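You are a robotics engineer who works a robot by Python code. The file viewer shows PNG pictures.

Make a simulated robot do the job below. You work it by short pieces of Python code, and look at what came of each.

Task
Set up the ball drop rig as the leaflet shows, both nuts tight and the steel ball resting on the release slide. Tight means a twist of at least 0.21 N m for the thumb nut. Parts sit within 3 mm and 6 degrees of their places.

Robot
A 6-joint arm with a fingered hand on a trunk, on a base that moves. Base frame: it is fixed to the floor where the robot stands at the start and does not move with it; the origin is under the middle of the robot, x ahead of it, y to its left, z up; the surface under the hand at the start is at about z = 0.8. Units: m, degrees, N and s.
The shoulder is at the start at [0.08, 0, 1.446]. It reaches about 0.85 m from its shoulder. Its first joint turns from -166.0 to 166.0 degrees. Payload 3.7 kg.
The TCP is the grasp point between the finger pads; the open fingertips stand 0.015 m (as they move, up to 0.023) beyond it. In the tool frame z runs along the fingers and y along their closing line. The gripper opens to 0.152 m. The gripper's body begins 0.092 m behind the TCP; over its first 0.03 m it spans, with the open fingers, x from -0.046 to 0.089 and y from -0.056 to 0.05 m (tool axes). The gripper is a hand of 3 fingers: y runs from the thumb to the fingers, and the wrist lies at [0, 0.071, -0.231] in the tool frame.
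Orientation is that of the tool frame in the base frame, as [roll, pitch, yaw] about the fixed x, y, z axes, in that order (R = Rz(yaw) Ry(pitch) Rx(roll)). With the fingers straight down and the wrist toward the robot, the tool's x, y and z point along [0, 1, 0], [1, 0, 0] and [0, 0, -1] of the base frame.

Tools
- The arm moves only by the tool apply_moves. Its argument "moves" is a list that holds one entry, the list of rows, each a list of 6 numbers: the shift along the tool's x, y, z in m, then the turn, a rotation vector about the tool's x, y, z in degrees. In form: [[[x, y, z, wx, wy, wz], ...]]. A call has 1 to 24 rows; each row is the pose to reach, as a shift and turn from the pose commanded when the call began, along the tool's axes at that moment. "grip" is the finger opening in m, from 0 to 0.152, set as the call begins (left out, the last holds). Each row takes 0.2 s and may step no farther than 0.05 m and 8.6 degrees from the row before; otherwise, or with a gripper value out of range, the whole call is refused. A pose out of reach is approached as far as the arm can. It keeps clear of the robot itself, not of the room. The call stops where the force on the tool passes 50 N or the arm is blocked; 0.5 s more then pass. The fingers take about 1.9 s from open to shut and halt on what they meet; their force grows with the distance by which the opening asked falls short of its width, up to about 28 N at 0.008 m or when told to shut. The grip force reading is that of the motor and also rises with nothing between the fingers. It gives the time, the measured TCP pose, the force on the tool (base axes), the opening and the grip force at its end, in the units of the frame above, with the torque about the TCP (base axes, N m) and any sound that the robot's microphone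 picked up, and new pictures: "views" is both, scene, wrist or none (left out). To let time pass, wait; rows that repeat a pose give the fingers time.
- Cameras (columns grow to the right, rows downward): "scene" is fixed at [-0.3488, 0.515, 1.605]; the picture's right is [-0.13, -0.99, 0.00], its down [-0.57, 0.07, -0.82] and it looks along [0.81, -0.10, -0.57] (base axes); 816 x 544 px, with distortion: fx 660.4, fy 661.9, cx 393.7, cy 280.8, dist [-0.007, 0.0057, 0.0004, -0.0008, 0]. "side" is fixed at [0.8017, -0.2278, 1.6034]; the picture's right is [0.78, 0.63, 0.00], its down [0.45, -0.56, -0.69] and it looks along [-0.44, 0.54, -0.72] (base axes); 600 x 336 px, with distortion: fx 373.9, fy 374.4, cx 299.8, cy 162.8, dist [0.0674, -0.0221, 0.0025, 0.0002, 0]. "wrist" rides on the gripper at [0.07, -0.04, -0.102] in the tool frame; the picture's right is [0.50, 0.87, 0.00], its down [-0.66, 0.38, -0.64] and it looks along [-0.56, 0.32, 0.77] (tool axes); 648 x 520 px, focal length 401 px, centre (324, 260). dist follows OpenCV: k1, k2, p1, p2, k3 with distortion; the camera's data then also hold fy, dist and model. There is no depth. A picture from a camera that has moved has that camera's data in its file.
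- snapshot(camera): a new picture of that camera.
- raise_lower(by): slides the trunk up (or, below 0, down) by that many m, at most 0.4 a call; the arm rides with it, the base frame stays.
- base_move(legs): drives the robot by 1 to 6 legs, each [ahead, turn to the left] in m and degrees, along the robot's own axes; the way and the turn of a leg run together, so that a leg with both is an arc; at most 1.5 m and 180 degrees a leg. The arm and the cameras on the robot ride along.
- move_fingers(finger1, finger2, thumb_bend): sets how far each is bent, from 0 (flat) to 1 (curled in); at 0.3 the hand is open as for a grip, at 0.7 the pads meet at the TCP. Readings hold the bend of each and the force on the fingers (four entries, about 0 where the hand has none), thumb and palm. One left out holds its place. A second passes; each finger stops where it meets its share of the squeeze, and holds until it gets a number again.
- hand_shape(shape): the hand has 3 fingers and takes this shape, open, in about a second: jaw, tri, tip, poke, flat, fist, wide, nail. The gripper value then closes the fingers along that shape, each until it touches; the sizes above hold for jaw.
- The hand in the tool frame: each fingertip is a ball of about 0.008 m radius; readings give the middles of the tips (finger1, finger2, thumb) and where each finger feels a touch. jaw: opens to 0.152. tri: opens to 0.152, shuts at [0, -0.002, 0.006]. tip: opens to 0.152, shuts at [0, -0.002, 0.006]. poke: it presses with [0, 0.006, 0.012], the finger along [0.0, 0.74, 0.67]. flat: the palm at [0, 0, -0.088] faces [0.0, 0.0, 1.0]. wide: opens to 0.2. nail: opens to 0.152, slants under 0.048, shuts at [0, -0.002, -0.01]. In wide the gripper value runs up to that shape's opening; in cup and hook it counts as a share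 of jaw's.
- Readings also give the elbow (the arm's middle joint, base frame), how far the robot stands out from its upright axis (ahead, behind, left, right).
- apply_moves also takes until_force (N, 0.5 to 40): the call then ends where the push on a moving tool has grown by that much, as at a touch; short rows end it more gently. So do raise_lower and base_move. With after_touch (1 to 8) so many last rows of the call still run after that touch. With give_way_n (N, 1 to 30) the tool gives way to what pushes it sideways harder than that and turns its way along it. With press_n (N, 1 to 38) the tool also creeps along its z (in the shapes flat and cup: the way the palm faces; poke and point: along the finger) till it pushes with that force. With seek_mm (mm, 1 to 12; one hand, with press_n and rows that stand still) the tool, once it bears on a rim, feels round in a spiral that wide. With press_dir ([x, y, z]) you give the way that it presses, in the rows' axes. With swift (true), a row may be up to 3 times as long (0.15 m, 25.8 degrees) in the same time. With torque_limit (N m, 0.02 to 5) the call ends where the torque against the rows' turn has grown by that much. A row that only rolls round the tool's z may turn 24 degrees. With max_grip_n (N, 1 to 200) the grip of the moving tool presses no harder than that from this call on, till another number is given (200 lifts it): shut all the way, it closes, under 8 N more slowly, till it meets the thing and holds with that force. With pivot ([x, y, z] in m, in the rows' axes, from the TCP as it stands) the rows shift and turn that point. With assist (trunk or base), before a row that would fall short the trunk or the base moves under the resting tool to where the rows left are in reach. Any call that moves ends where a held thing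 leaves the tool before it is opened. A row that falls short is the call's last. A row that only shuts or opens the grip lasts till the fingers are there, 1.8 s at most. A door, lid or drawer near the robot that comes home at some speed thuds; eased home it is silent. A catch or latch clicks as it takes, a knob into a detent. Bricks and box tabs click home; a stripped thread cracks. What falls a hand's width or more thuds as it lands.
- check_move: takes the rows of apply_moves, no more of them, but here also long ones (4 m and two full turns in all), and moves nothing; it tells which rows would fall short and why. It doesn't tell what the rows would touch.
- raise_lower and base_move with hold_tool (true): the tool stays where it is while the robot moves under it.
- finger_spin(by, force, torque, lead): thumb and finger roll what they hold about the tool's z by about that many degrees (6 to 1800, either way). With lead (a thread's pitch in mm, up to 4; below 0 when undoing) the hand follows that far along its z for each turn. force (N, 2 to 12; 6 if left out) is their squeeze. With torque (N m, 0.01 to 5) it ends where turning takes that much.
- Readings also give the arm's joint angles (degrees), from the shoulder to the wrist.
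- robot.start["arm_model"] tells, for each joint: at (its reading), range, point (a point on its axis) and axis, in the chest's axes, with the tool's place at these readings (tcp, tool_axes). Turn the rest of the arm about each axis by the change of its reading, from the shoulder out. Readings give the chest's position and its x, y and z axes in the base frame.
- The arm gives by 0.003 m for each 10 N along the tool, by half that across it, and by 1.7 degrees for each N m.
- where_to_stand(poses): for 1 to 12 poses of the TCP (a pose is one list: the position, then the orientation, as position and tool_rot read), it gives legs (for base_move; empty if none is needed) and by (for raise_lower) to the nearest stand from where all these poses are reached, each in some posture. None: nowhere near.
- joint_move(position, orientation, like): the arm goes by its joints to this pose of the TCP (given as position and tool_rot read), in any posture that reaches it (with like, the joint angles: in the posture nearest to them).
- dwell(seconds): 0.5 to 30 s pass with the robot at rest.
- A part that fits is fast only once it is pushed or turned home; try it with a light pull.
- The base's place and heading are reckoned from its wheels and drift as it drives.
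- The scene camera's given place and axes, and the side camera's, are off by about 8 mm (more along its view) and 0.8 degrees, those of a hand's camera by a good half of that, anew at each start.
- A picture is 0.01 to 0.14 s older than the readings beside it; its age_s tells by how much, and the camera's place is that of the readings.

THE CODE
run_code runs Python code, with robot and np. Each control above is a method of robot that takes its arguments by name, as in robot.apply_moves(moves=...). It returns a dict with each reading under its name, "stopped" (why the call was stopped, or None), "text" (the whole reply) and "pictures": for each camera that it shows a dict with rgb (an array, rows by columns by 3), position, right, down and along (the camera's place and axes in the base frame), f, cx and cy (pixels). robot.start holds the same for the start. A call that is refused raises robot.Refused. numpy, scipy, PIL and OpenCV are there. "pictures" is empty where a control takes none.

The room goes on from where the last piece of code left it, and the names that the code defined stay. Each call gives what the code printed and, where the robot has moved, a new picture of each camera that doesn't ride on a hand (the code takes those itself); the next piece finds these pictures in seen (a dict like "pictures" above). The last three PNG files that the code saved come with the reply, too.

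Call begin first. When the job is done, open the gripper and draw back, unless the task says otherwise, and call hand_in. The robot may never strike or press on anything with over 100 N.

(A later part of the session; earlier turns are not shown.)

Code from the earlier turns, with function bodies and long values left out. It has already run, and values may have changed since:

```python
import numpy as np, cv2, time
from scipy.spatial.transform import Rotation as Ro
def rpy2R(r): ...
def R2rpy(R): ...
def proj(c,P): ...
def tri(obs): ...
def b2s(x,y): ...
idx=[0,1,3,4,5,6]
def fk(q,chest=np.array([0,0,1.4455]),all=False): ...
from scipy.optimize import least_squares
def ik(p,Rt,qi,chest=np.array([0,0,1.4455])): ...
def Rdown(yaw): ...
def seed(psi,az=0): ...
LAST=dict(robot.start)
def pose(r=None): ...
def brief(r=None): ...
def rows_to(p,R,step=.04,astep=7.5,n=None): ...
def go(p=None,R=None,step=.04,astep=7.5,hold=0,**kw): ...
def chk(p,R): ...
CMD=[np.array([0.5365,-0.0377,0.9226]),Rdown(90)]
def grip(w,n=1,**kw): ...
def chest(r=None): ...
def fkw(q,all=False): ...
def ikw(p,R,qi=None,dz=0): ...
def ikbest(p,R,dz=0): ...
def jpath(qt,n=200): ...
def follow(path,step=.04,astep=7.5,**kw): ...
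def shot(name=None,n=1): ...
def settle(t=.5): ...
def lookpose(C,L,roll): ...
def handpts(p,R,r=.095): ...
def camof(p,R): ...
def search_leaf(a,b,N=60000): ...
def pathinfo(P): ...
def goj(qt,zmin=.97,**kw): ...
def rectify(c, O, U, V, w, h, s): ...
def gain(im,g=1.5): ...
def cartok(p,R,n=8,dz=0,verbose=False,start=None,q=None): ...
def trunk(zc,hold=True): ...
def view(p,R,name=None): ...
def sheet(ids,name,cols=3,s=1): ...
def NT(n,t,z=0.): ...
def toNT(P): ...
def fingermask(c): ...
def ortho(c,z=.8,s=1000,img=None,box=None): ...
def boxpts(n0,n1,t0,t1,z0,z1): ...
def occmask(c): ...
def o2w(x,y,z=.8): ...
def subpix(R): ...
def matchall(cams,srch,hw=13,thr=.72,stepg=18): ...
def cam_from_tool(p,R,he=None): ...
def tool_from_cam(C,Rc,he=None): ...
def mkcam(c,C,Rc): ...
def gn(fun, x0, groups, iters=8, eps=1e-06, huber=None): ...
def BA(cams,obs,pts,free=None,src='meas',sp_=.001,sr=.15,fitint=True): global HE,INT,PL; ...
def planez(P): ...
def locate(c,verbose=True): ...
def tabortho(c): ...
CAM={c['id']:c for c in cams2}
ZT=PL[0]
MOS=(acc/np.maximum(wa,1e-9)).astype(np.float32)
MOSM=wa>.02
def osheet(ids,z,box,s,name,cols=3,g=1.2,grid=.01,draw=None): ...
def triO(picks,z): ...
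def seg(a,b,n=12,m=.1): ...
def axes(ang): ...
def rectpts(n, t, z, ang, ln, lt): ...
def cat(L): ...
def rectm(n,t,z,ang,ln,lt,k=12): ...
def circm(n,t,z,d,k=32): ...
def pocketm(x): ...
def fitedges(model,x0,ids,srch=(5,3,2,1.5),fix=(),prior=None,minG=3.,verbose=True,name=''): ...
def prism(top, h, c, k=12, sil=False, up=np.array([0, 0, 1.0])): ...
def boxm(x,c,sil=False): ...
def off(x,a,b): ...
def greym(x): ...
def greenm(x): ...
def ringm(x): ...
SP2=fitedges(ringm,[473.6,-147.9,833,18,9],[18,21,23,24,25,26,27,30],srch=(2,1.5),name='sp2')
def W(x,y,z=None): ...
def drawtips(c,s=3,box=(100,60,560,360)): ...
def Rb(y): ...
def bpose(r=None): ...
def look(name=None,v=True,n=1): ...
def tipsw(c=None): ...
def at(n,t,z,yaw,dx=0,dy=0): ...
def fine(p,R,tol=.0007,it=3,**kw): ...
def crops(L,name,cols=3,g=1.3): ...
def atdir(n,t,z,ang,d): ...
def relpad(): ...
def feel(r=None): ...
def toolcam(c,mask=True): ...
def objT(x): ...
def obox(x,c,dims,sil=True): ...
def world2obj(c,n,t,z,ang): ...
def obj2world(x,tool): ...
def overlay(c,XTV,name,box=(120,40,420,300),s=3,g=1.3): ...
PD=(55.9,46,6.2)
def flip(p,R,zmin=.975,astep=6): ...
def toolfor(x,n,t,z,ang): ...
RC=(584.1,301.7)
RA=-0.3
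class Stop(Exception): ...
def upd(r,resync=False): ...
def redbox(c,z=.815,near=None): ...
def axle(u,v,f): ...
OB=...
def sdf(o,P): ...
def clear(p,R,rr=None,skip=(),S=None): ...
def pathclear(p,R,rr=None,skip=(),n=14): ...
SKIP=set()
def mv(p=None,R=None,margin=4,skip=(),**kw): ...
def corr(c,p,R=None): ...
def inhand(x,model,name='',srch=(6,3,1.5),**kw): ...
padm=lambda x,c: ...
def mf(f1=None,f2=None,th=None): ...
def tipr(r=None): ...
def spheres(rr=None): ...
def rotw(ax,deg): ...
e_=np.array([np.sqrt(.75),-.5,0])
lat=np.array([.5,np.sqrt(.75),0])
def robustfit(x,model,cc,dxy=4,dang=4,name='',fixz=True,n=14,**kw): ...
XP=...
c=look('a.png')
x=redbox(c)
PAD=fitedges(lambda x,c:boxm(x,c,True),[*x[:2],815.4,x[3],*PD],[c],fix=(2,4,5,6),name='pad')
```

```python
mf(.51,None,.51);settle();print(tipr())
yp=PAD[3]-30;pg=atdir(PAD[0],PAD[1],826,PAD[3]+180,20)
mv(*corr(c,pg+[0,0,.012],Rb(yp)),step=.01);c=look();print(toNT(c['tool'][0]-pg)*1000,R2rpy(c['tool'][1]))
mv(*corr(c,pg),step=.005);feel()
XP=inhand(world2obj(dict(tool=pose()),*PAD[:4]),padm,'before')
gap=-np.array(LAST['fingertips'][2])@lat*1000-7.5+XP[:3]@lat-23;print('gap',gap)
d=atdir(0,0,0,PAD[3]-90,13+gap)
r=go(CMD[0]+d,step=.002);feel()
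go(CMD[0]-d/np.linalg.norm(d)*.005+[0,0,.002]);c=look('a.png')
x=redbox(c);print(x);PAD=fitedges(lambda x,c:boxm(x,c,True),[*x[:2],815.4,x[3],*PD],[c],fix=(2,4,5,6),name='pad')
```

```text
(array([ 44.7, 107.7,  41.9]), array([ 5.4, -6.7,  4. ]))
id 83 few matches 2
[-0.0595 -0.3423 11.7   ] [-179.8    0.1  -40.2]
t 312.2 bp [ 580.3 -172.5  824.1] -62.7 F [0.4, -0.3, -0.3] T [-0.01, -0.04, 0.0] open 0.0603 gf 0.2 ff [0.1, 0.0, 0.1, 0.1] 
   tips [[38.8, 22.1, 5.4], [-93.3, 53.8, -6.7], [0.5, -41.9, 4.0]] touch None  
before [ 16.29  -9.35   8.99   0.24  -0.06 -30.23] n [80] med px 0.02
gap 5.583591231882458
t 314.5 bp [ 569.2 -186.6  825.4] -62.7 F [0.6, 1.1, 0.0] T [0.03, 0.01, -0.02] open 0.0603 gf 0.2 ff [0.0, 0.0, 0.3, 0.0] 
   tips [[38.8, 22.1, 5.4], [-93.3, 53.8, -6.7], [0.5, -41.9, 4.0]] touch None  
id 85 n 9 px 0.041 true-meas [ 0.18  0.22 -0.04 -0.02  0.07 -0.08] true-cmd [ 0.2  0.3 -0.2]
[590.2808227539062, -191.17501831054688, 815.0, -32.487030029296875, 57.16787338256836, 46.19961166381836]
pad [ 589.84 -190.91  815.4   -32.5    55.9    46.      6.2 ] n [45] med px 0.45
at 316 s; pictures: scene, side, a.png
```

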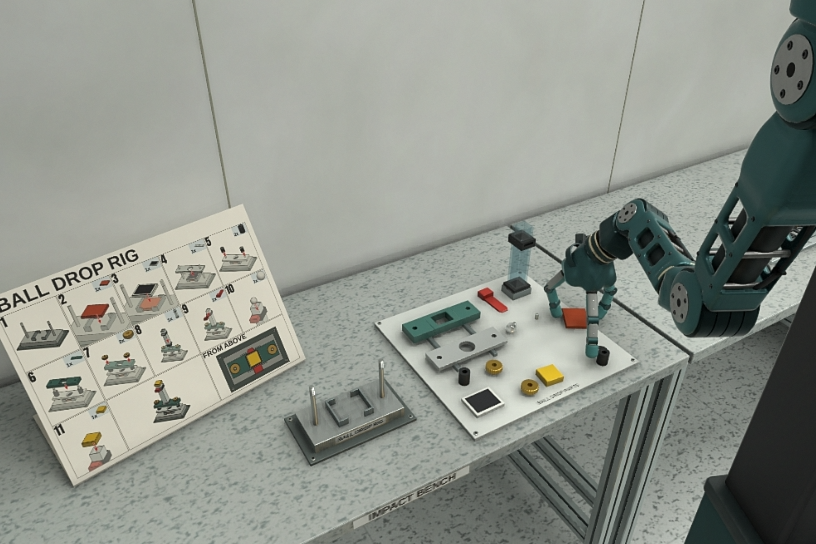

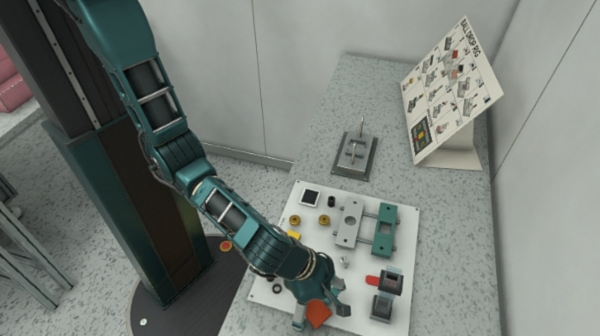

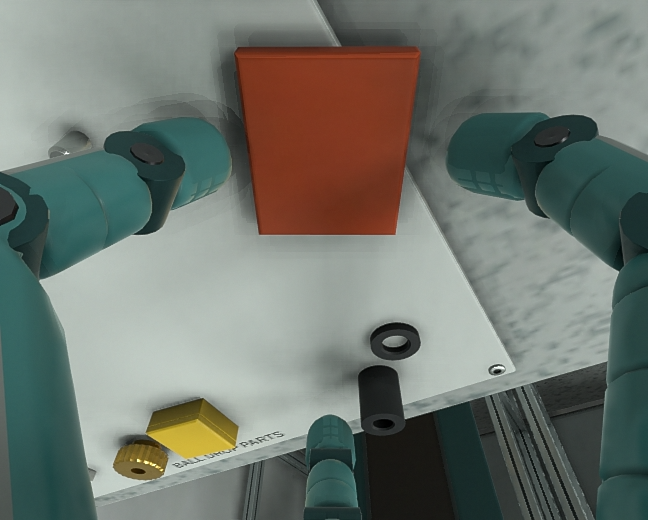

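```python
fitedges(ringm,SP2,[c],fix=(2,3,4),name='sp2 now');print(SP2)
pg=atdir(PAD[0],PAD[1],824.8,PAD[3]+180,17.5);yp=PAD[3]-30
Rg=Rb(yp)@rotw(e_,2.8);print((Rg@(-lat*30))[2],clear(pg,Rg))
mv(*corr(c,pg+[0,0,.003],Rg),margin=2)
mf(.545,None,.545);settle();feel()
r=go(CMD[0]+[0,0,-.007],step=.001,until_force=2.0,max_grip_n=6);settle();feel()
c=shot('a.png');XP=inhand(world2obj(dict(tool=pose()),*PAD[:4]),padm,'before')
```

```text
sp2 now [ 472.11 -146.89  833.16   19.91    9.57] n [42] med px 0.41
[ 473.3973 -147.6082  833.1616   19.9132    9.5692]
1.4654930938683948 [('sp2', 5.2), ('pin2', 20.4), ('ring', 30.6), ('cap', 57.0)]
t 317.5 bp [ 576.4 -183.2  829.1] -62.4 F [-0.5, -0.03, -0.11] T [0.0, 0.02, -0.01] open 0.0521 gf 0.0 ff [0.1, 0.1, 0.1, 0.0] 
   tips [[34.1, 20.5, 5.9], [-93.3, 53.8, -6.7], [1.1, -37.9, 5.9]] touch None  
t 320.2 bp [ 576.5 -182.5  821.7] -62.4 F [-0.41, -0.06, 1.14] T [0.01, -0.05, -0.01] open 0.0529 gf 0.8 ff [0.0, 0.1, 0.8, 0.0] 
   tips [[34.1, 20.5, 5.9], [-93.3, 53.8, -6.7], [0.0, -40.1, 5.0]] touch [None, None, [0.0049, -0.0418, 0.015]]  
before [ 13.81  -6.96   7.02  -2.74  -0.43 -29.64] n [79] med px 0.19
at 320 s; pictures: scene, side, a.png
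```

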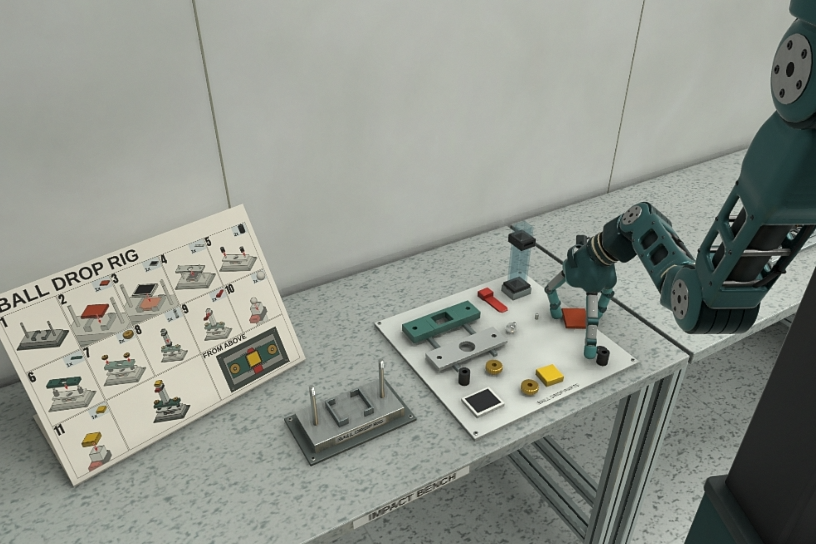

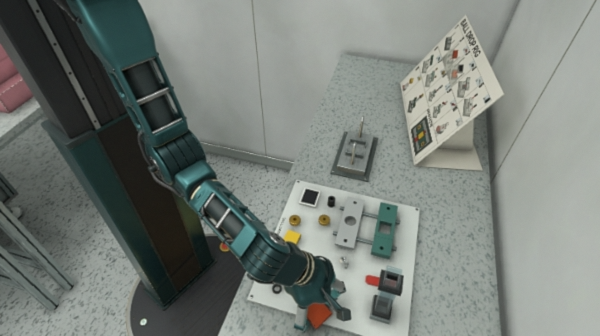

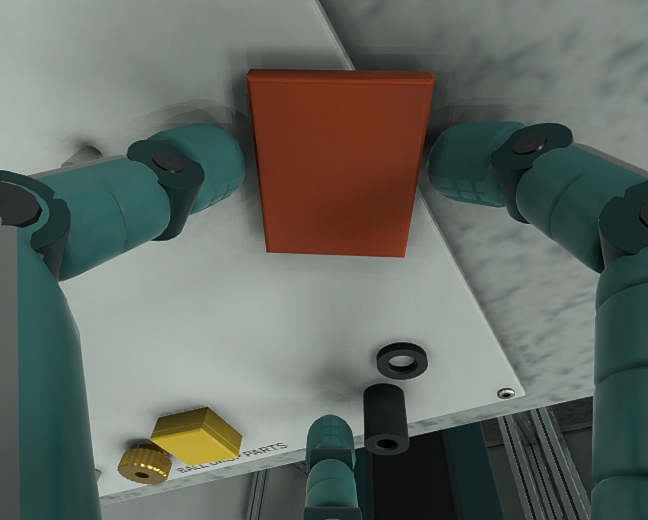

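```python
go(CMD[0]+[0,0,.0012]);feel()
for k in range(3):
    mf(.59+.003*k,None,.59+.003*k);settle(.5);feel()
    if min(LAST['finger forces'][0],LAST['finger forces'][4])>1.2: break
c=shot();XP=robustfit(XP+[0,0,1,0,0,0],padm,toolcam(c),name='closed',n=8)
r=go(CMD[0]+[0,0,.006],step=.0015);feel();XP=inhand(XP,padm,'lifted')
for i in range(5):
    settle(2);print(LAST['time'],LAST['finger forces'],LAST['grasp_force'],*tipr());XP=inhand(XP,padm,'  ')
    if max(LAST['finger forces'])<.5: break
feel();overlay(inhand.cc,padm(XP,inhand.cc),'a.png')
```

```text
t 320.9 bp [ 576.1 -182.6  821.5] -62.4 F [0.0, -0.2, 0.4] T [-0.05, -0.02, 0.04] open 0.0503 gf 0.1 ff [0.0, 0.0, 0.0, 0.0] 
   tips [[34.1, 20.5, 5.9], [-93.3, 53.8, -6.7], [0.1, -35.7, 6.4]] touch None  
t 322.7 bp [ 575.5 -181.1  823.3] -62.5 F [0.66, 0.53, 2.14] T [0.06, -0.04, -0.01] open 0.0435 gf 3.9 ff [2.8, 0.0, 4.1, 0.0] 
   tips [[30.7, 18.5, 7.6], [-93.3, 53.8, -6.7], [0.4, -32.5, 7.3]] touch [[0.0283, 0.0122, 0.0063], None, [0.0029, -0.0275, 0.0106]]  
closed [ 14.73  -6.36   8.45  -2.84  -0.69 -30.09] inliers 59
t 323.7 bp [ 575.3 -181.6  828.3] -62.5 F [-0.1, 0.5, -0.4] T [-0.01, -0.07, 0.01] open 0.0433 gf 2.5 ff [2.7, 0.0, 2.2, 0.0] 
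   tips [[30.7, 18.5, 7.6], [-93.3, 53.8, -6.7], [0.4, -32.5, 7.3]] touch [[0.028, 0.0114, 0.0077], None, [0.0032, -0.027, 0.0107]]  
lifted [ 14.53  -6.19   9.11  -3.97   1.27 -31.04] n [65] med px 0.17
325.7 [2.7, 0.1, 0.0, 0.1, 2.2, 0.1] 2.4 [ 35.8 107.7  32.5] [ 7.6 -6.7  7.3]
   [ 14.52  -6.19   9.12  -4.     1.27 -31.06] n [65] med px 0.17
327.7 [2.7, 0.0, 0.0, 0.0, 2.2, 0.0] 2.6 [ 35.8 107.7  32.5] [ 7.6 -6.7  7.3]
   [ 14.53  -6.19   9.12  -4.01   1.28 -31.06] n [65] med px 0.16
329.7 [2.7, 0.0, 0.0, 0.1, 2.1, 0.1] 3.1 [ 35.8 107.7  32.5] [ 7.6 -6.7  7.3]
   [ 14.53  -6.2    9.11  -4.01   1.28 -31.05] n [65] med px 0.16
331.7 [2.8, 0.0, 0.1, 0.0, 2.2, 0.1] 3.0 [ 35.8 107.7  32.5] [ 7.6 -6.7  7.3]
   [ 14.53  -6.2    9.1   -4.02   1.29 -31.04] n [65] med px 0.16
333.7 [2.7, 0.0, 0.0, 0.0, 2.3, 0.0] 2.5 [ 35.8 107.7  32.5] [ 7.6 -6.7  7.3]
   [ 14.53  -6.2    9.11  -4.04   1.28 -31.04] n [65] med px 0.16
t 333.7 bp [ 575.3 -181.6  828.2] -62.5 F [-0.15, -0.07, -0.37] T [0.02, -0.03, 0.04] open 0.0433 gf 2.5 ff [2.7, 0.0, 2.3, 0.0] 
   tips [[30.7, 18.5, 7.6], [-93.3, 53.8, -6.7], [0.4, -32.5, 7.3]] touch [[0.0275, 0.0115, 0.0085], None, [0.003, -0.0263, 0.01]]
at 334 s; pictures: scene, side, a.png
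```

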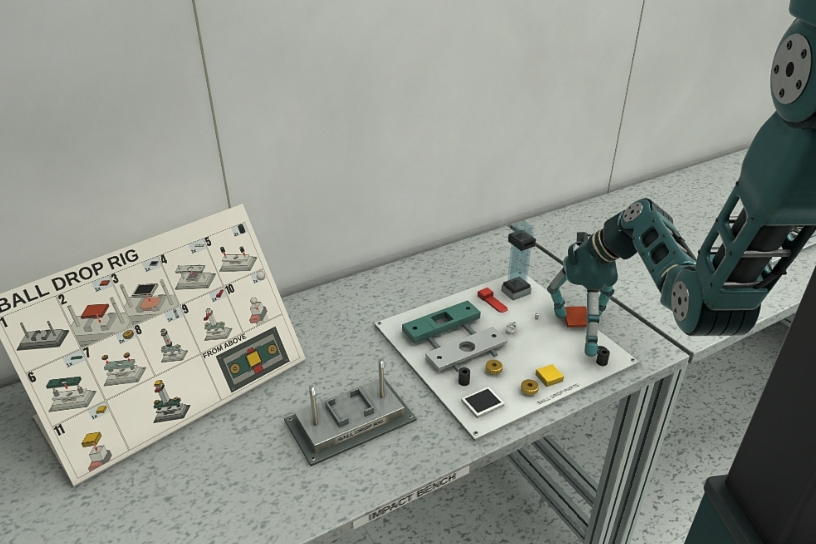

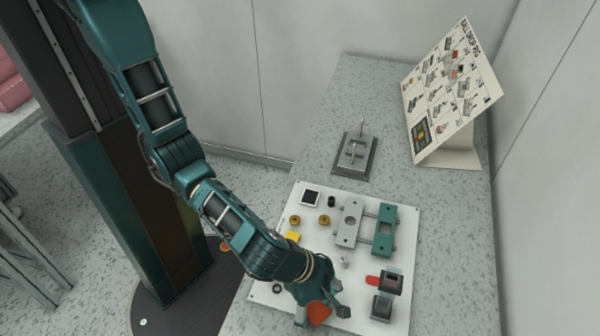

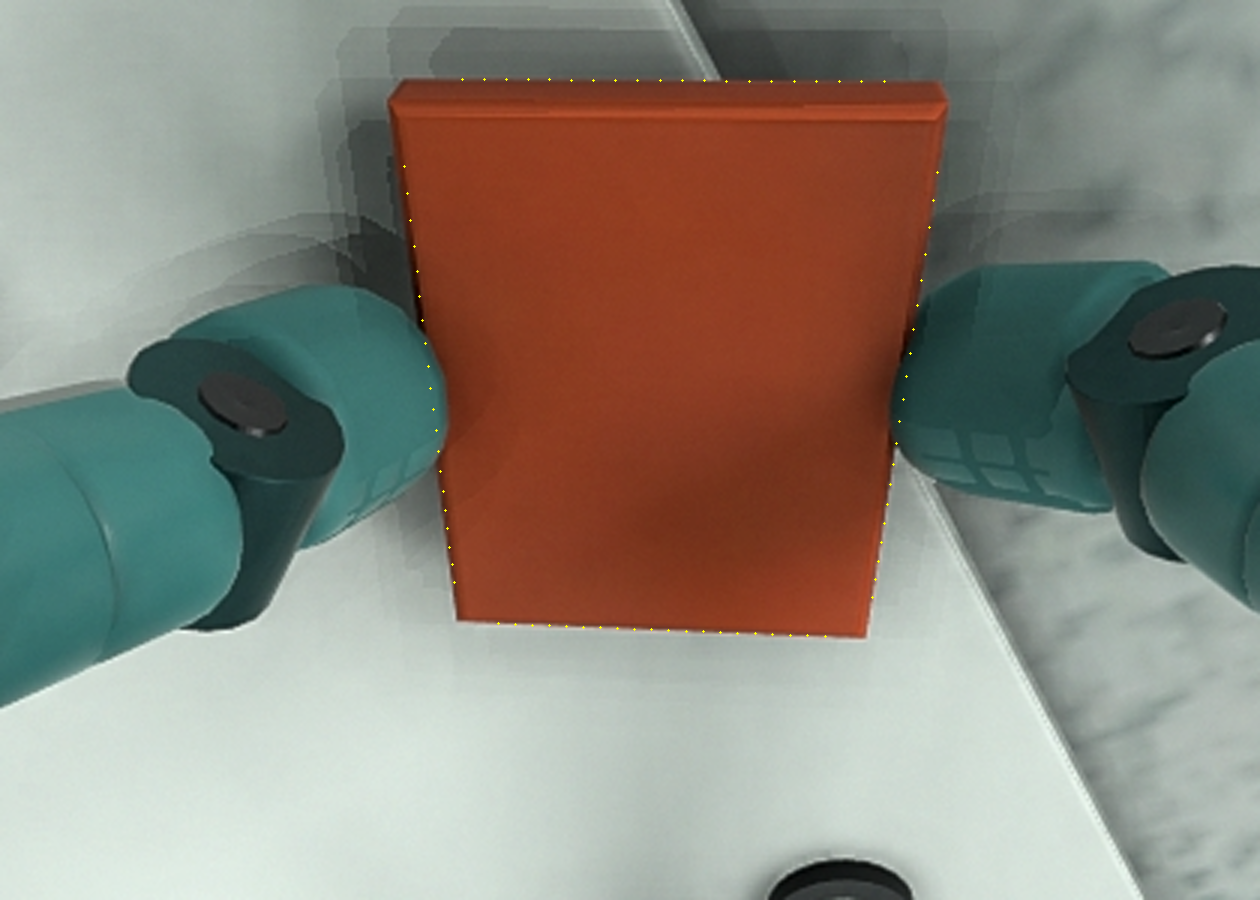

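```python
pt,Rt=toolfor(XP,*RC,831.5,RA+90);print(toNT(pt)*1000,R2rpy(Rt),clear(pt,Rt,skip=('block',)))
for zc in (1.40,1.385,1.37):
    print(zc,[np.round(ikw(pt+[0,0,h],Rt,[-55,35,0,60,40,-90,90],zc-LAST['chest position'][2])[0][idx]) for h in (0,.04)])
tilt=Rb(60).T@Rt
WP=[(W(575,-181,872),Rb(-62)@tilt),(W(535,-60,875),Rb(-40)@tilt),(W(505,100,875),Rb(10)@tilt),(W(495,284,878),Rt),(pt+[0,0,.037],Rt)]
def dry(WP,dz=0,skip=(),rr=None):
    sv=[CMD[0].copy(),CMD[1].copy()];q=ikw(*CMD,dz=dz)[0]
    for p,R in WP:
        q2=cartok(p,R,dz=dz,verbose=True,q=q);print(np.round(toNT(p)*1000),None if q2 is None else np.round(q2[idx]),pathclear(p,R,rr,skip=set(skip)|SKIP));q=q2 if q2 is not None else q
        CMD[0],CMD[1]=np.array(p),R
    CMD[0],CMD[1]=sv
dry(WP,1.375-LAST['chest position'][2])
```

```text
[582.5035 285.903  840.4716] [-175.9625    1.2797   81.2524] [('studR', 2.8), ('studL', 20.1), ('grey', 49.7), ('sp1', 65.4)]
1.4 [array([-55.,  52.,  13.,  38., -84.,  54.]), array([-55.,  56.,  13.,  38., -90.,  57.])]
1.385 [array([-55.,  53.,  13.,  38., -87.,  55.]), array([-55.,  57.,  13.,  38., -93.,  58.])]
1.37 [array([-55.,  55.,  13.,  38., -89.,  56.]), array([-55.,  57.,  16.,  38., -96.,  60.])]
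[ 575. -181.  872.] [  8.  10. 100.  37. -84. 128.] [('sp2', 6.5), ('pin2', 30.7), ('ring', 33.2)]
[535. -60. 875.] [ -7.   1. 111.  39. -90. 124.] [('sp2', 39.8), ('grey', 48.8), ('pin2', 49.6)]
[505. 100. 875.] [ -34.    7.  104.   46. -104.  107.] [('sp1', 25.1), ('nut1', 33.5), ('spec', 44.2)]
[495. 284. 878.] [ -61.   32.   66.   44. -111.   81.] [('studR', 10.0), ('sp1', 24.9), ('block', 34.9)]
fail at 8 / 8 [-55.  58.  13.  38. -94.  59.] 2.0
[583. 286. 877.] None [('studR', 23.9), ('studL', 33.3), ('block', 34.8)]
at 334 s; pictures: none, as the robot has not moved
```

```python
def ikat(p,R,h,zc,qi,org=None):
    A=rotw([0,0,1],h);c=np.r_[LAST['chest position'][:2] if org is None else org,zc]
    return ik(A.T@(np.array(p)-c),A.T@R,qi,np.zeros(3))
for h in (40,55,70):
    for zc in (1.41,1.385,1.36):
        print(h,zc,[(np.round(q[idx]).tolist(),round(e,1)) for q,e in [ikat(pt+[0,0,hh],Rt,h,zc,[0,35,0,60,40,-90,90]) for hh in (0,.04)]])
```

```text
40 1.41 [([-10.0, 50.0, 13.0, 36.0, -89.0, 50.0], np.float64(8.5)), ([-10.0, 46.0, 31.0, 37.0, -102.0, 59.0], np.float64(0.0))]
40 1.385 [([-10.0, 52.0, 13.0, 36.0, -93.0, 52.0], np.float64(0.3)), ([-10.0, 43.0, 43.0, 38.0, -109.0, 64.0], np.float64(0.0))]
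40 1.36 [([-10.0, 44.0, 37.0, 37.0, -105.0, 61.0], np.float64(0.0)), ([-10.0, 42.0, 51.0, 40.0, -114.0, 69.0], np.float64(0.0))]
55 1.41 [([7.0, 50.0, 13.0, 35.0, -90.0, 49.0], np.float64(8.3)), ([7.0, 46.0, 32.0, 36.0, -103.0, 57.0], np.float64(0.0))]
55 1.385 [([7.0, 52.0, 13.0, 35.0, -94.0, 50.0], np.float64(0.1)), ([7.0, 43.0, 43.0, 37.0, -110.0, 63.0], np.float64(0.0))]
55 1.36 [([7.0, 44.0, 37.0, 36.0, -107.0, 60.0], np.float64(0.0)), ([7.0, 42.0, 50.0, 39.0, -115.0, 67.0], np.float64(1.5))]
70 1.41 [([24.0, 50.0, 13.0, 34.0, -91.0, 47.0], np.float64(11.2)), ([25.0, 49.0, 24.0, 34.0, -101.0, 53.0], np.float64(0.0))]
70 1.385 [([25.0, 53.0, 13.0, 34.0, -95.0, 49.0], np.float64(3.0)), ([25.0, 45.0, 39.0, 36.0, -110.0, 59.0], np.float64(0.0))]
70 1.36 [([25.0, 47.0, 32.0, 35.0, -106.0, 56.0], np.float64(0.0)), ([25.0, 44.0, 46.0, 38.0, -115.0, 64.0], np.float64(1.8))]
at 334 s; pictures: none, as the robot has not moved
```

```python
o0=np.array(LAST['chest position'][:2])
for h in (15,25,35):
  for dr in (0,.025,.04):
    org=o0+dr*np.array([np.cos(np.radians(h)),np.sin(np.radians(h))]);cc_=toNT(np.r_[org+.036*np.array([np.cos(np.radians(h)),np.sin(np.radians(h))]),0])*1000
    for zc in (1.385,1.37):
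        print(h,dr,zc,'leg',round(np.hypot(cc_[0]-430,cc_[1]+230)-304),[(np.round(q[[3,5]]).tolist(),float(round(e,1))) for q,e in [ikat(pt+[0,0,hh],Rt,h,zc,[0,35,0,60,40,-90,90],org) for hh in (0,.03)]])
```

```text
15 0 1.385 leg 37 [([13.0, -89.0], 7.6), ([24.0, -98.0], 0.0)]
15 0 1.37 leg 37 [([13.0, -92.0], 3.0), ([34.0, -103.0], 0.0)]
15 0.025 1.385 leg 16 [([27.0, -96.0], 0.0), ([43.0, -105.0], 0.0)]
15 0.025 1.37 leg 16 [([36.0, -101.0], 0.0), ([48.0, -108.0], 0.0)]
15 0.04 1.385 leg 3 [([38.0, -99.0], 0.0), ([49.0, -106.0], 0.0)]
15 0.04 1.37 leg 3 [([44.0, -103.0], 0.0), ([54.0, -109.0], 0.0)]
25 0 1.385 leg 41 [([13.0, -91.0], 3.7), ([33.0, -103.0], 0.0)]
25 0 1.37 leg 41 [([22.0, -97.0], 0.0), ([40.0, -107.0], 0.0)]
25 0.025 1.385 leg 22 [([37.0, -101.0], 0.0), ([49.0, -108.0], 0.0)]
25 0.025 1.37 leg 22 [([44.0, -105.0], 0.0), ([53.0, -111.0], 0.0)]
25 0.04 1.385 leg 12 [([46.0, -104.0], 0.0), ([55.0, -110.0], 0.0)]
25 0.04 1.37 leg 12 [([51.0, -107.0], 0.0), ([59.0, -113.0], 0.0)]
35 0 1.385 leg 45 [([13.0, -92.0], 1.1), ([38.0, -105.0], 0.0)]
35 0 1.37 leg 45 [([30.0, -101.0], 0.0), ([44.0, -109.0], 0.0)]
35 0.025 1.385 leg 30 [([42.0, -104.0], 0.0), ([52.0, -111.0], 0.0)]
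35 0.025 1.37 leg 30 [([48.0, -107.0], 0.0), ([57.0, -113.0], 0.0)]
35 0.04 1.385 leg 22 [([50.0, -107.0], 0.0), ([59.0, -113.0], 0.0)]
35 0.04 1.37 leg 22 [([55.0, -110.0], 0.0), ([63.0, -115.0], 0.7)]
at 334 s; pictures: none, as the robot has not moved
```

```python
TC=[np.eye(3),np.zeros(3)]
def pose(r=None):
    r=r or LAST; return TC[0]@np.array(r['position'],float)+TC[1], TC[0]@rpy2R(r['tool_rot'])
def chest(r=None):
    r=r or LAST;U,_,V=np.linalg.svd(np.array(r['chest axes'],float).T)
    return TC[0]@np.array(r['chest position'],float)+TC[1],TC[0]@U@V
mv(CMD[0]+[0,0,.025],step=.005,margin=2)
mv(W(560,-90,865),Rb(-45)@tilt,step=.01,astep=3);feel();XP=inhand(XP,padm,'moved')
r=upd(robot.base_move(legs=[[0,35],[0.02,0]],hold_tool=True),True);feel();print(r['robot x, y, heading'],r['joint angles'])
assert not r['stopped']
XP=inhand(XP,padm,'base')
r=trunk(1.39);feel();XP=inhand(XP,padm,'trunk');print(r['chest position'],r['joint angles'])
```

```text
t 337.4 bp [558.4 -88.2 864.3] -46.0 F [-0.2, 0.4, -1.0] T [0.01, 0.0, 0.0] open 0.0431 gf 2.1 ff [2.5, 0.0, 1.9, 0.0] 
   tips [[30.7, 18.5, 7.6], [-93.3, 53.8, -6.7], [0.4, -32.5, 7.3]] touch [[0.0269, 0.0129, 0.0078], None, [0.0025, -0.0267, 0.0113]]  
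moved [ 14.57  -6.68   8.26  -3.99   2.96 -31.35] n [65] med px 0.18
t 341.9 bp [561.3 -68.4 863.6] -43.1 F [0.2, -1.1, 0.9] T [0.0, -0.02, 0.03] open 0.0362 gf 0.0 ff [0.1, 0.0, 0.0, 0.0] 
   tips [[26.9, 15.4, 6.3], [-93.3, 53.8, -6.7], [-0.3, -30.1, 6.0]] touch None stopped in leg 1: the held thing left the tool; the commanded pose is now the measured one 
[0.1246, 0.0314, 20.0] [18.7, 4.0, 0.0, 94.9, 41.1, -82.4, 113.2]
Traceback (most recent call last):
  File "code60", line 11, in <module>
    assert not r['stopped']
           ^^^^^^^^^^^^^^^^
AssertionError
at 342 s; pictures: scene, side
```

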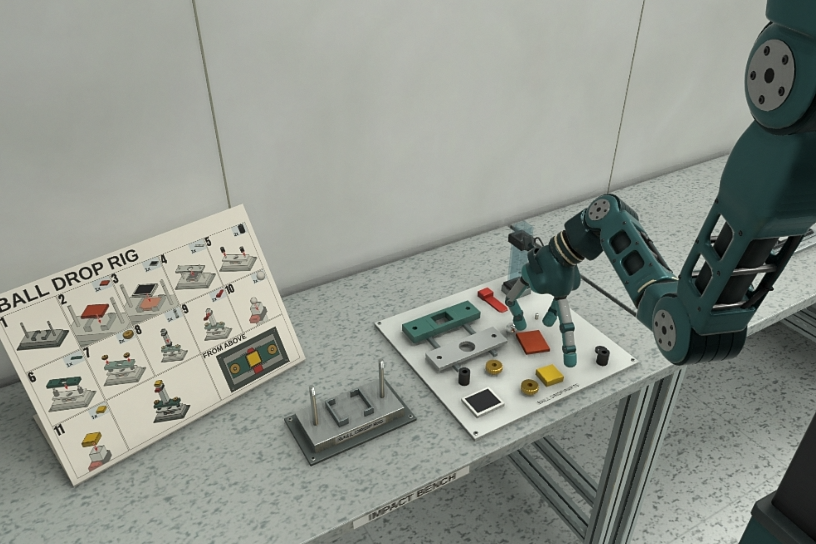

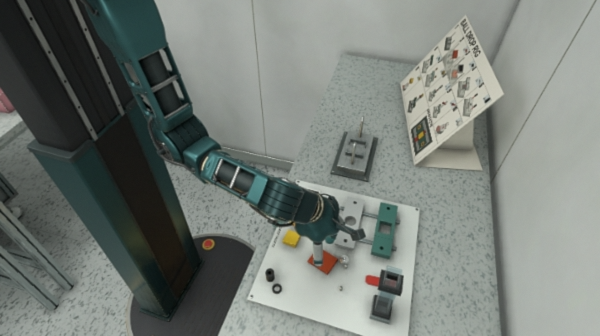

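```python
go(CMD[0]+[0,0,.05],step=.02,max_grip_n=12)
r=upd(robot.base_move(legs=[[0,15],[0.01,0]],hold_tool=True),True);print(r['robot x, y, heading'],r['stopped'])
grip(.152,2);trunk(1.40)
def locate(c,verbose=True,sp=.6,sr=.07,first=7):
    p,R=c['meas'];cc=mkcam(c,*cam_from_tool(p,R));hw=10
    for srch in (first,3):
        H,m,res=tabortho(cc);Em=cv2.erode((m&MOSM).astype(np.uint8),np.ones((2*hw+1,2*hw+1)))>0
        X=[];UV=[];b=hw+srch+1;st=14 if Em.sum()>20000 else 8
        ys,xs=np.nonzero(Em[b:-b:st,b:-b:st])
        for y,x in zip(ys*st+b,xs*st+b):
            s=subpix(cv2.matchTemplate(H[y-hw-srch:y+hw+srch+1,x-hw-srch:x+hw+srch+1],MOS[y-hw:y+hw+1,x-hw:x+hw+1],cv2.TM_CCOEFF_NORMED))
            if s and s[2]>.8: X.append((x,y));UV.append((x+s[0]-srch,y+s[1]-srch))
        if len(X)<4:
            if verbose: print('id',c['id'],'few matches',len(X))
            cc['tool']=(p,R);cc['nm']=0;CAM[c['id']]=cc;return cc
        X=np.array(X);UV=np.array(UV);Pw=o2w(X[:,0],X[:,1],ZT);uv=proj(cc,o2w(UV[:,0],UV[:,1],ZT))
        def f(x):
            C,Rc=cam_from_tool(p+x[:3]/1000,Ro.from_rotvec(np.radians(x[3:])).as_matrix()@R)
            return np.r_[((proj(mkcam(c,C,Rc),Pw)-uv)/.15).ravel(),x[:3]/[sp,sp,.6],x[3:]/[.07,.07,sr]]
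        s=least_squares(f,np.zeros(6),loss='soft_l1',f_scale=2.);x=s.x
        tp,tR=p+x[:3]/1000,Ro.from_rotvec(np.radians(x[3:])).as_matrix()@R
        cc=mkcam(c,*cam_from_tool(tp,tR))
    cc['tool']=(tp,tR);cc['nm']=len(X);CAM[c['id']]=cc
    if verbose: print('id',c['id'],'n',len(X),'px',np.round(np.median(abs(s.fun[:-6]))*.15,3),'true-meas',np.round(x,2),'true-cmd',np.round((tp-c['cmd'][0])*1000,1))
    return cc
def register(cs):
    th=np.mean([Ro.from_matrix(c['tool'][1]@c['meas'][1].T).as_rotvec()[2] for c in cs]);A=rotw([0,0,1],np.degrees(th))
    t_=np.mean([c['tool'][0]-A@c['meas'][0] for c in cs],0);t_[2]=0
    print('frame fix deg',np.degrees(th).round(3),'resid',np.round([(c['tool'][0]-A@c['meas'][0]-t_)*1000 for c in cs],1).tolist())
    TC[1]=A@TC[1]+t_;TC[0]=A@TC[0];CMD[0]=A@CMD[0]+t_;CMD[1]=A@CMD[1]
cs=[]
for p,y in [(W(540,20,960),-30),(W(530,200,960),10),(W(560,290,960),20),(W(500,310,950),-10),(W(590,330,950),0)]:
    mv(p,Rb(y));settle();cs.append(locate(shot(),sp=10,sr=1,first=16))
register([c for c in cs if c['nm']>25])
```

```text
[0.1315, 0.0394, 35.6] None
id 96 n 67 px 0.03 true-meas [ 0.39 -0.93  0.1   0.02  0.03 -0.23] true-cmd [0.9 0.  0.7]
id 97 n 306 px 0.038 true-meas [ 0.66 -0.16  0.29  0.   -0.05 -0.18] true-cmd [ 3.7 -1.   0.6]
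id 98 n 117 px 0.029 true-meas [ 2.53 -0.54  0.73 -0.05 -0.04 -0.17] true-cmd [ 2.2 -0.3 -0.9]
id 99 n 133 px 0.042 true-meas [ 0.55  0.04  0.16 -0.03 -0.05 -0.14] true-cmd [ 4.  -1.7 -0.8]
id 100 n 134 px 0.03 true-meas [ 1.38 -0.16  0.68 -0.04 -0.09 -0.18] true-cmd [ 2.8 -0.8 -1.8]
frame fix deg -0.179 resid [[-0.1, -0.3, 0.1], [-0.3, 0.2, 0.3], [1.2, -0.2, 0.7], [-0.7, 0.2, 0.2], [-0.1, 0.2, 0.7]]
at 358 s; pictures: scene, side
```

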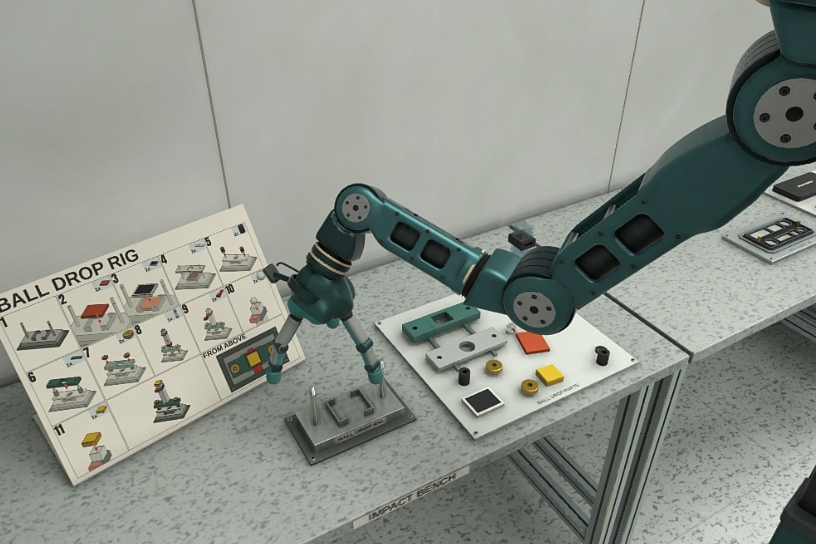

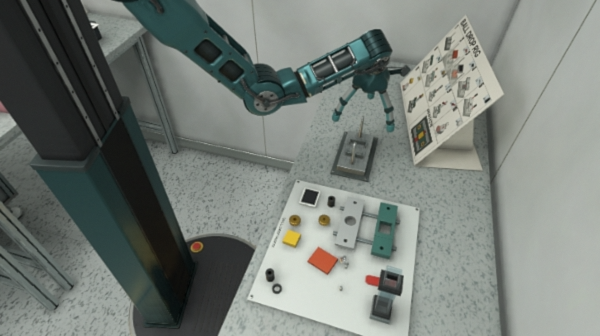

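```python
for zc in (1.39,1.375,1.36):
    print(zc,[(np.round(q[idx]).tolist(),float(round(e,1))) for q,e in [ikw(W(584,285.7,z),Rb(60),[-15,35,0,60,40,-90,70],zc-LAST['chest position'][2]) for z in (842,870)]])
mv(W(560,100,960),Rb(-20));mv(W(575,-50,920),Rb(-40),step=.03);c1=look('a.png')
mv(W(560,-70,890),Rb(-60),step=.02);c2=look('b.png')
x=redbox(c2);print(x);PAD=fitedges(lambda x,c:boxm(x,c,True),[*x[:2],815.4,x[3],*PD],[c1,c2],fix=(4,5,6),name='pad')
CAP=fitedges(lambda x,c:boxm(x,c,True),[490.6,-39.6,820.5,-6.5,34,34,12],[17,18,22,26,27,30,c1,c2],name='cap')
```

```text
1.39 [([-17.0, 40.0, 40.0, 34.0, -101.0, 60.0], 0.0), ([-17.0, 38.0, 50.0, 36.0, -108.0, 65.0], 0.0)]
1.375 [([-17.0, 39.0, 46.0, 35.0, -105.0, 63.0], 0.0), ([-17.0, 38.0, 55.0, 36.0, -111.0, 67.0], 0.0)]
1.36 [([-17.0, 38.0, 51.0, 36.0, -108.0, 65.0], 0.0), ([-17.0, 37.0, 58.0, 37.0, -113.0, 70.0], 0.0)]
id 101 n 16 px 0.03 true-meas [-0.49 -0.63  0.18 -0.    0.01  0.05] true-cmd [ 2.6 -2.1 -0.2]
id 102 n 60 px 0.021 true-meas [ 0.14 -0.19 -0.75 -0.01 -0.06  0.08] true-cmd [ 1.4  0.1 -0.3]
[576.8431396484375, -73.68940734863281, 815.0, -18.713363647460938, 56.585174560546875, 45.89892578125]
pad [576.64 -73.46 814.85 -18.75  55.9   46.     6.2 ] n [48, 48] med px 0.21
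cap [490.36 -39.8  820.8   -7.03  34.25  34.02  12.44] n [48, 48, 47, 44, 48, 48, 48, 47] med px 0.23
at 363 s; pictures: scene, side, a.png, b.png
```

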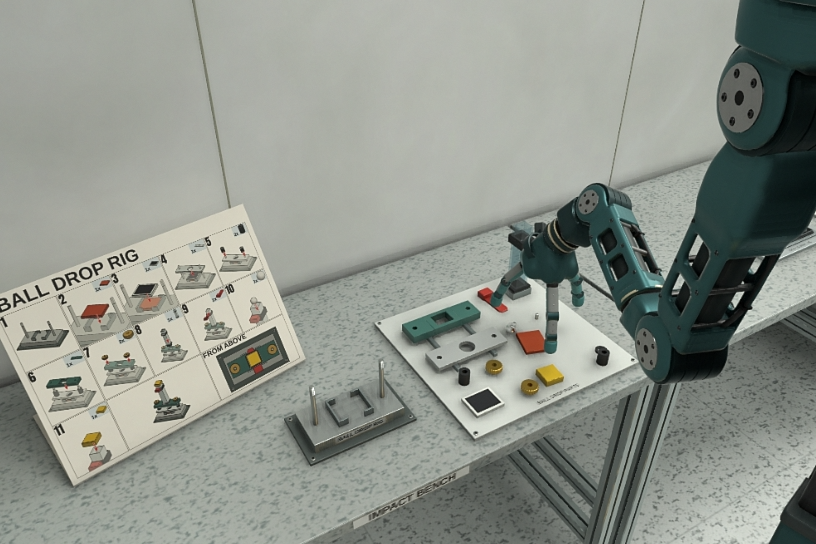

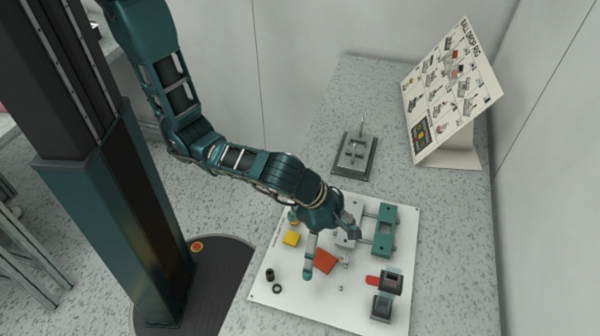

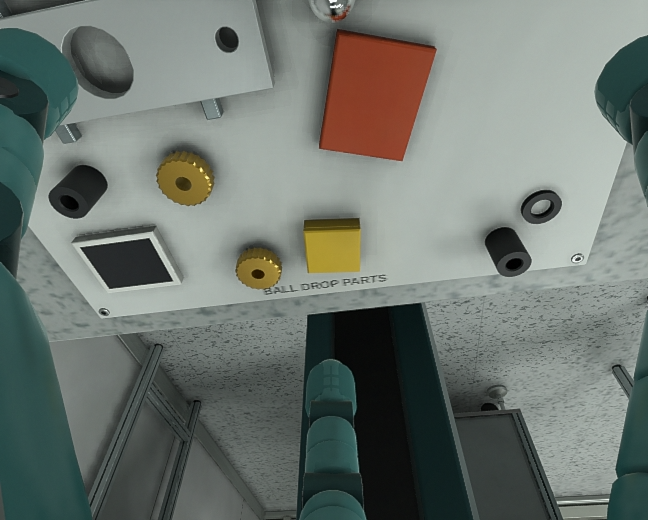

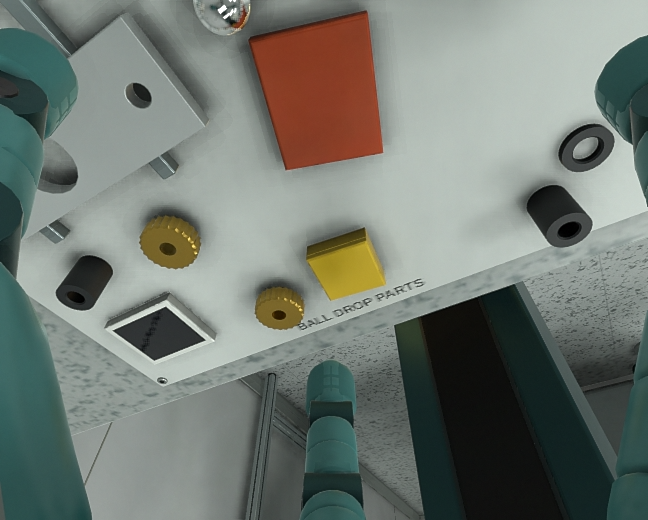

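```python
OB['cap']=('b',*CAP[:2],CAP[3],34,34,808,820.8)
upd(robot.hand_shape(shape='tri'));grip(.078,2)
a1=PAD[3]-90;yp=a1+30;pg=atdir(PAD[0],PAD[1],825,a1,7);print(yp,clear(pg,Rb(yp)))
mv(pg+[0,0,.03],Rb(yp),step=.02);c=look()
x=fitedges(lambda x,c:boxm(x,c,True),PAD,[c],fix=(2,4,5,6),name='pad');assert np.linalg.norm(x[:2]-PAD[:2])<2.5
mv(*corr(c,pg,Rb(yp)),step=.008,margin=2);feel()
grip(0,4,max_grip_n=4);settle(1);feel();shot('a.png')
```

```text
-78.75414065054898 [('ball', -11.3), ('pin1', -4.5), ('cap', 21.1), ('grey', 30.7)]
id 103 n 84 px 0.026 true-meas [ 0.27  0.08 -0.96  0.04  0.05 -0.15] true-cmd [ 2.7 -0.4  0.7]
pad [576.73 -73.22 814.85 -18.69  55.9   46.     6.2 ] n [48] med px 0.45
Traceback (most recent call last):
  File "code63", line 7, in <module>
    mv(*corr(c,pg,Rb(yp)),step=.008,margin=2);feel()
    ~~^^^^^^^^^^^^^^^^^^^^^^^^^^^^^^^^^^^^^^^
  File "code43", line 41, in mv
    if pc[0][1]<margin: raise Exception('too close %s'%(pc,))
                        ^^^^^^^^^^^^^^^^^^^^^^^^^^^^^^^^^^^^^
Exception: too close [('ball', -12.1), ('pin1', -1.8), ('cap', 18.0)]
at 368 s; pictures: scene, side
```

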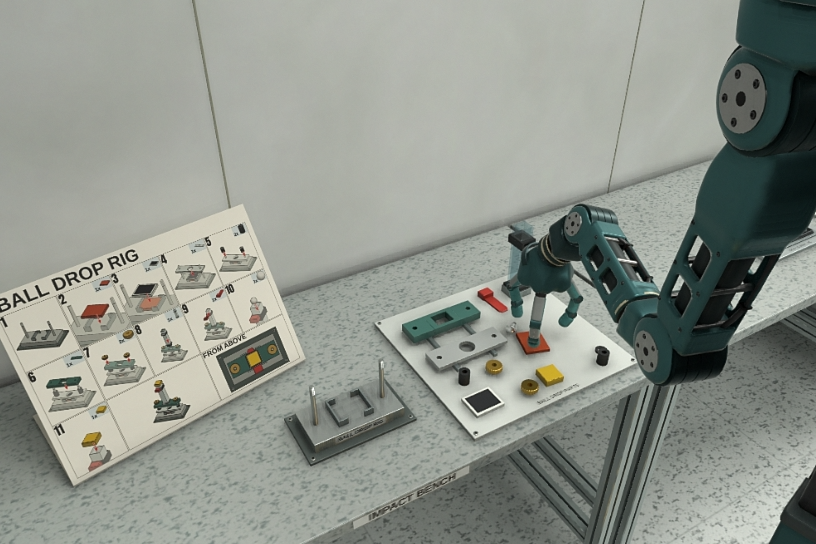

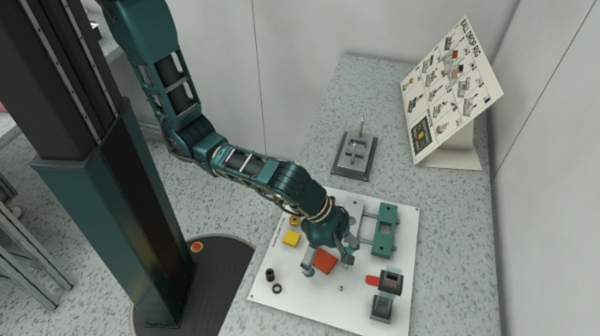

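```python
grip(.018,2,max_grip_n=12)
mv(*corr(c,W(PAD[0]-2,PAD[1]-1,838),Rb(-55)),step=.01)
r=go(CMD[0]+[0,0,-.012],step=.001,until_force=2.5);feel()
d=W(-10,-10)
r=go(CMD[0]+d,step=.002,press_n=2.5);upd(r,True);feel()
c=look('a.png');x=redbox(c);print(x)
```

```text
t 373.5 bp [571.7 -74.2 831.2] -55.2 F [-0.4, 0.2, 0.0] T [0.01, -0.02, -0.01] open 0.0189 gf 0.0 ff [0.0, 0.4, 0.0, 0.0] 
   tips [[12.9, 7.9, 5.9], [-14.7, 8.8, 5.5], [-0.4, -16.6, 6.2]] touch [None, [-0.0133, 0.0091, 0.0155], None] stopped in row 8: the force on the tool changed by as much as was asked; the commanded pose now lies on the row's line, as far along as the tool got 
t 375.5 bp [561.1 -83.4 832.4] -55.2 F [0.9, 0.9, 3.4] T [0.04, -0.03, -0.01] open 0.0179 gf 0.0 ff [0.1, 1.4, 1.3, 0.1] 
   tips [[12.9, 7.9, 5.9], [-14.3, 8.0, 6.0], [-0.4, -16.6, 6.2]] touch [None, [-0.012, 0.008, 0.015], [-0.0003, -0.0188, 0.0153]]  
id 104 few matches 0
[575.0438842773438, -73.12185668945312, 815.0, -18.79454803466797, 56.65400314331055, 46.28181076049805]
at 376 s; pictures: scene, side, a.png
```

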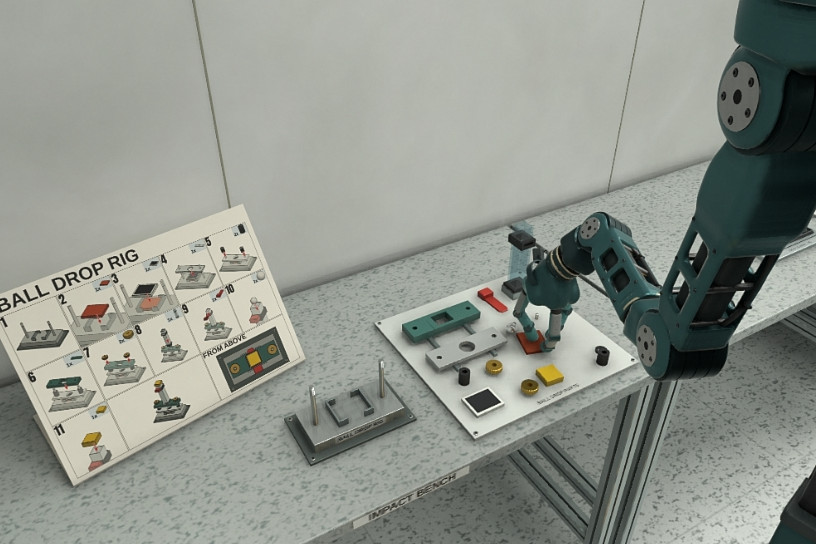

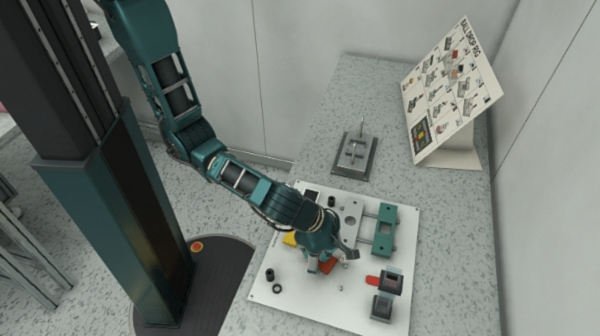

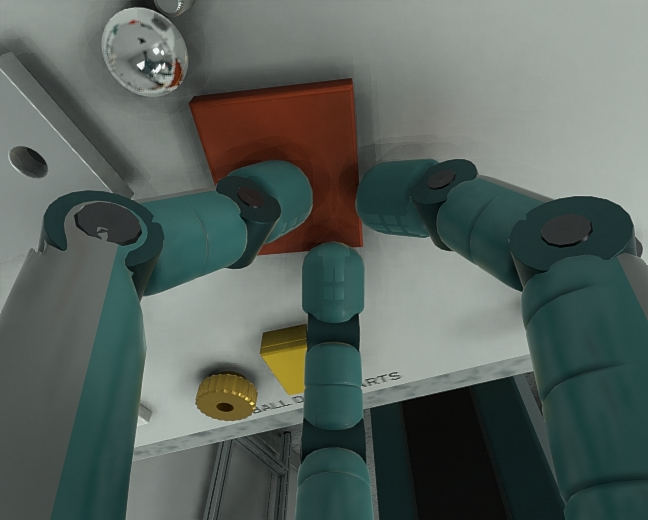

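```python
go(CMD[0]+[0,0,.02],step=.01)
mv(W(565,-92,865),Rb(-79),step=.015)
mf(.1,.5,.5);settle(2.5);mf(None,.52,.52);settle();print(tipr())
c=look('a.png');PAD=fitedges(lambda x,c:boxm(x,c,True),[576,-73.3,814.85,-18.75,*PD],[c,c1,c2],fix=(2,4,5,6),name='pad')
a1=PAD[3]-90;yp=a1+30;pg=atdir(PAD[0],PAD[1],825,a1,20.5);print(clear(pg,Rb(yp)))
pc_=atdir(CAP[0]+1,CAP[1]-2,839,a1-10,20.5);print(clear(pc_,Rb(yp-10),skip=('cap',)),ikw(pc_,Rb(yp-10)));print(chk(pc_,Rb(yp-10)))
```

```text
(array([108.3,  43.2,  40.7]), array([-6.8,  5.6,  6.4]))
id 105 n 106 px 0.021 true-meas [ 0.03 -1.3   0.09  0.02 -0.02 -0.  ] true-cmd [ 1.9  0.4 -2. ]
pad [576.58 -73.51 814.85 -18.82  55.9   46.     6.2 ] n [38, 48, 48] med px 0.34
[('ball', 4.7), ('pin1', 7.5), ('cap', 20.6), ('ring', 32.3)]
[('nut2', 17.0), ('sp2', 28.1), ('ring', 57.8), ('grey', 65.2)] (array([ 31.2685, -15.1516,   0.    , 113.9929,  14.1922, -61.2629, 157.859 ]), np.float64(3.6030360903787816e-13))
every row is in reach
fingertips at the last pose, as now bent (base frame): [[0.458, 0.022, 0.845], [0.435, 0.155, 0.832], [0.507, 0.146, 0.831]]
at 384 s; pictures: scene, side, a.png
```

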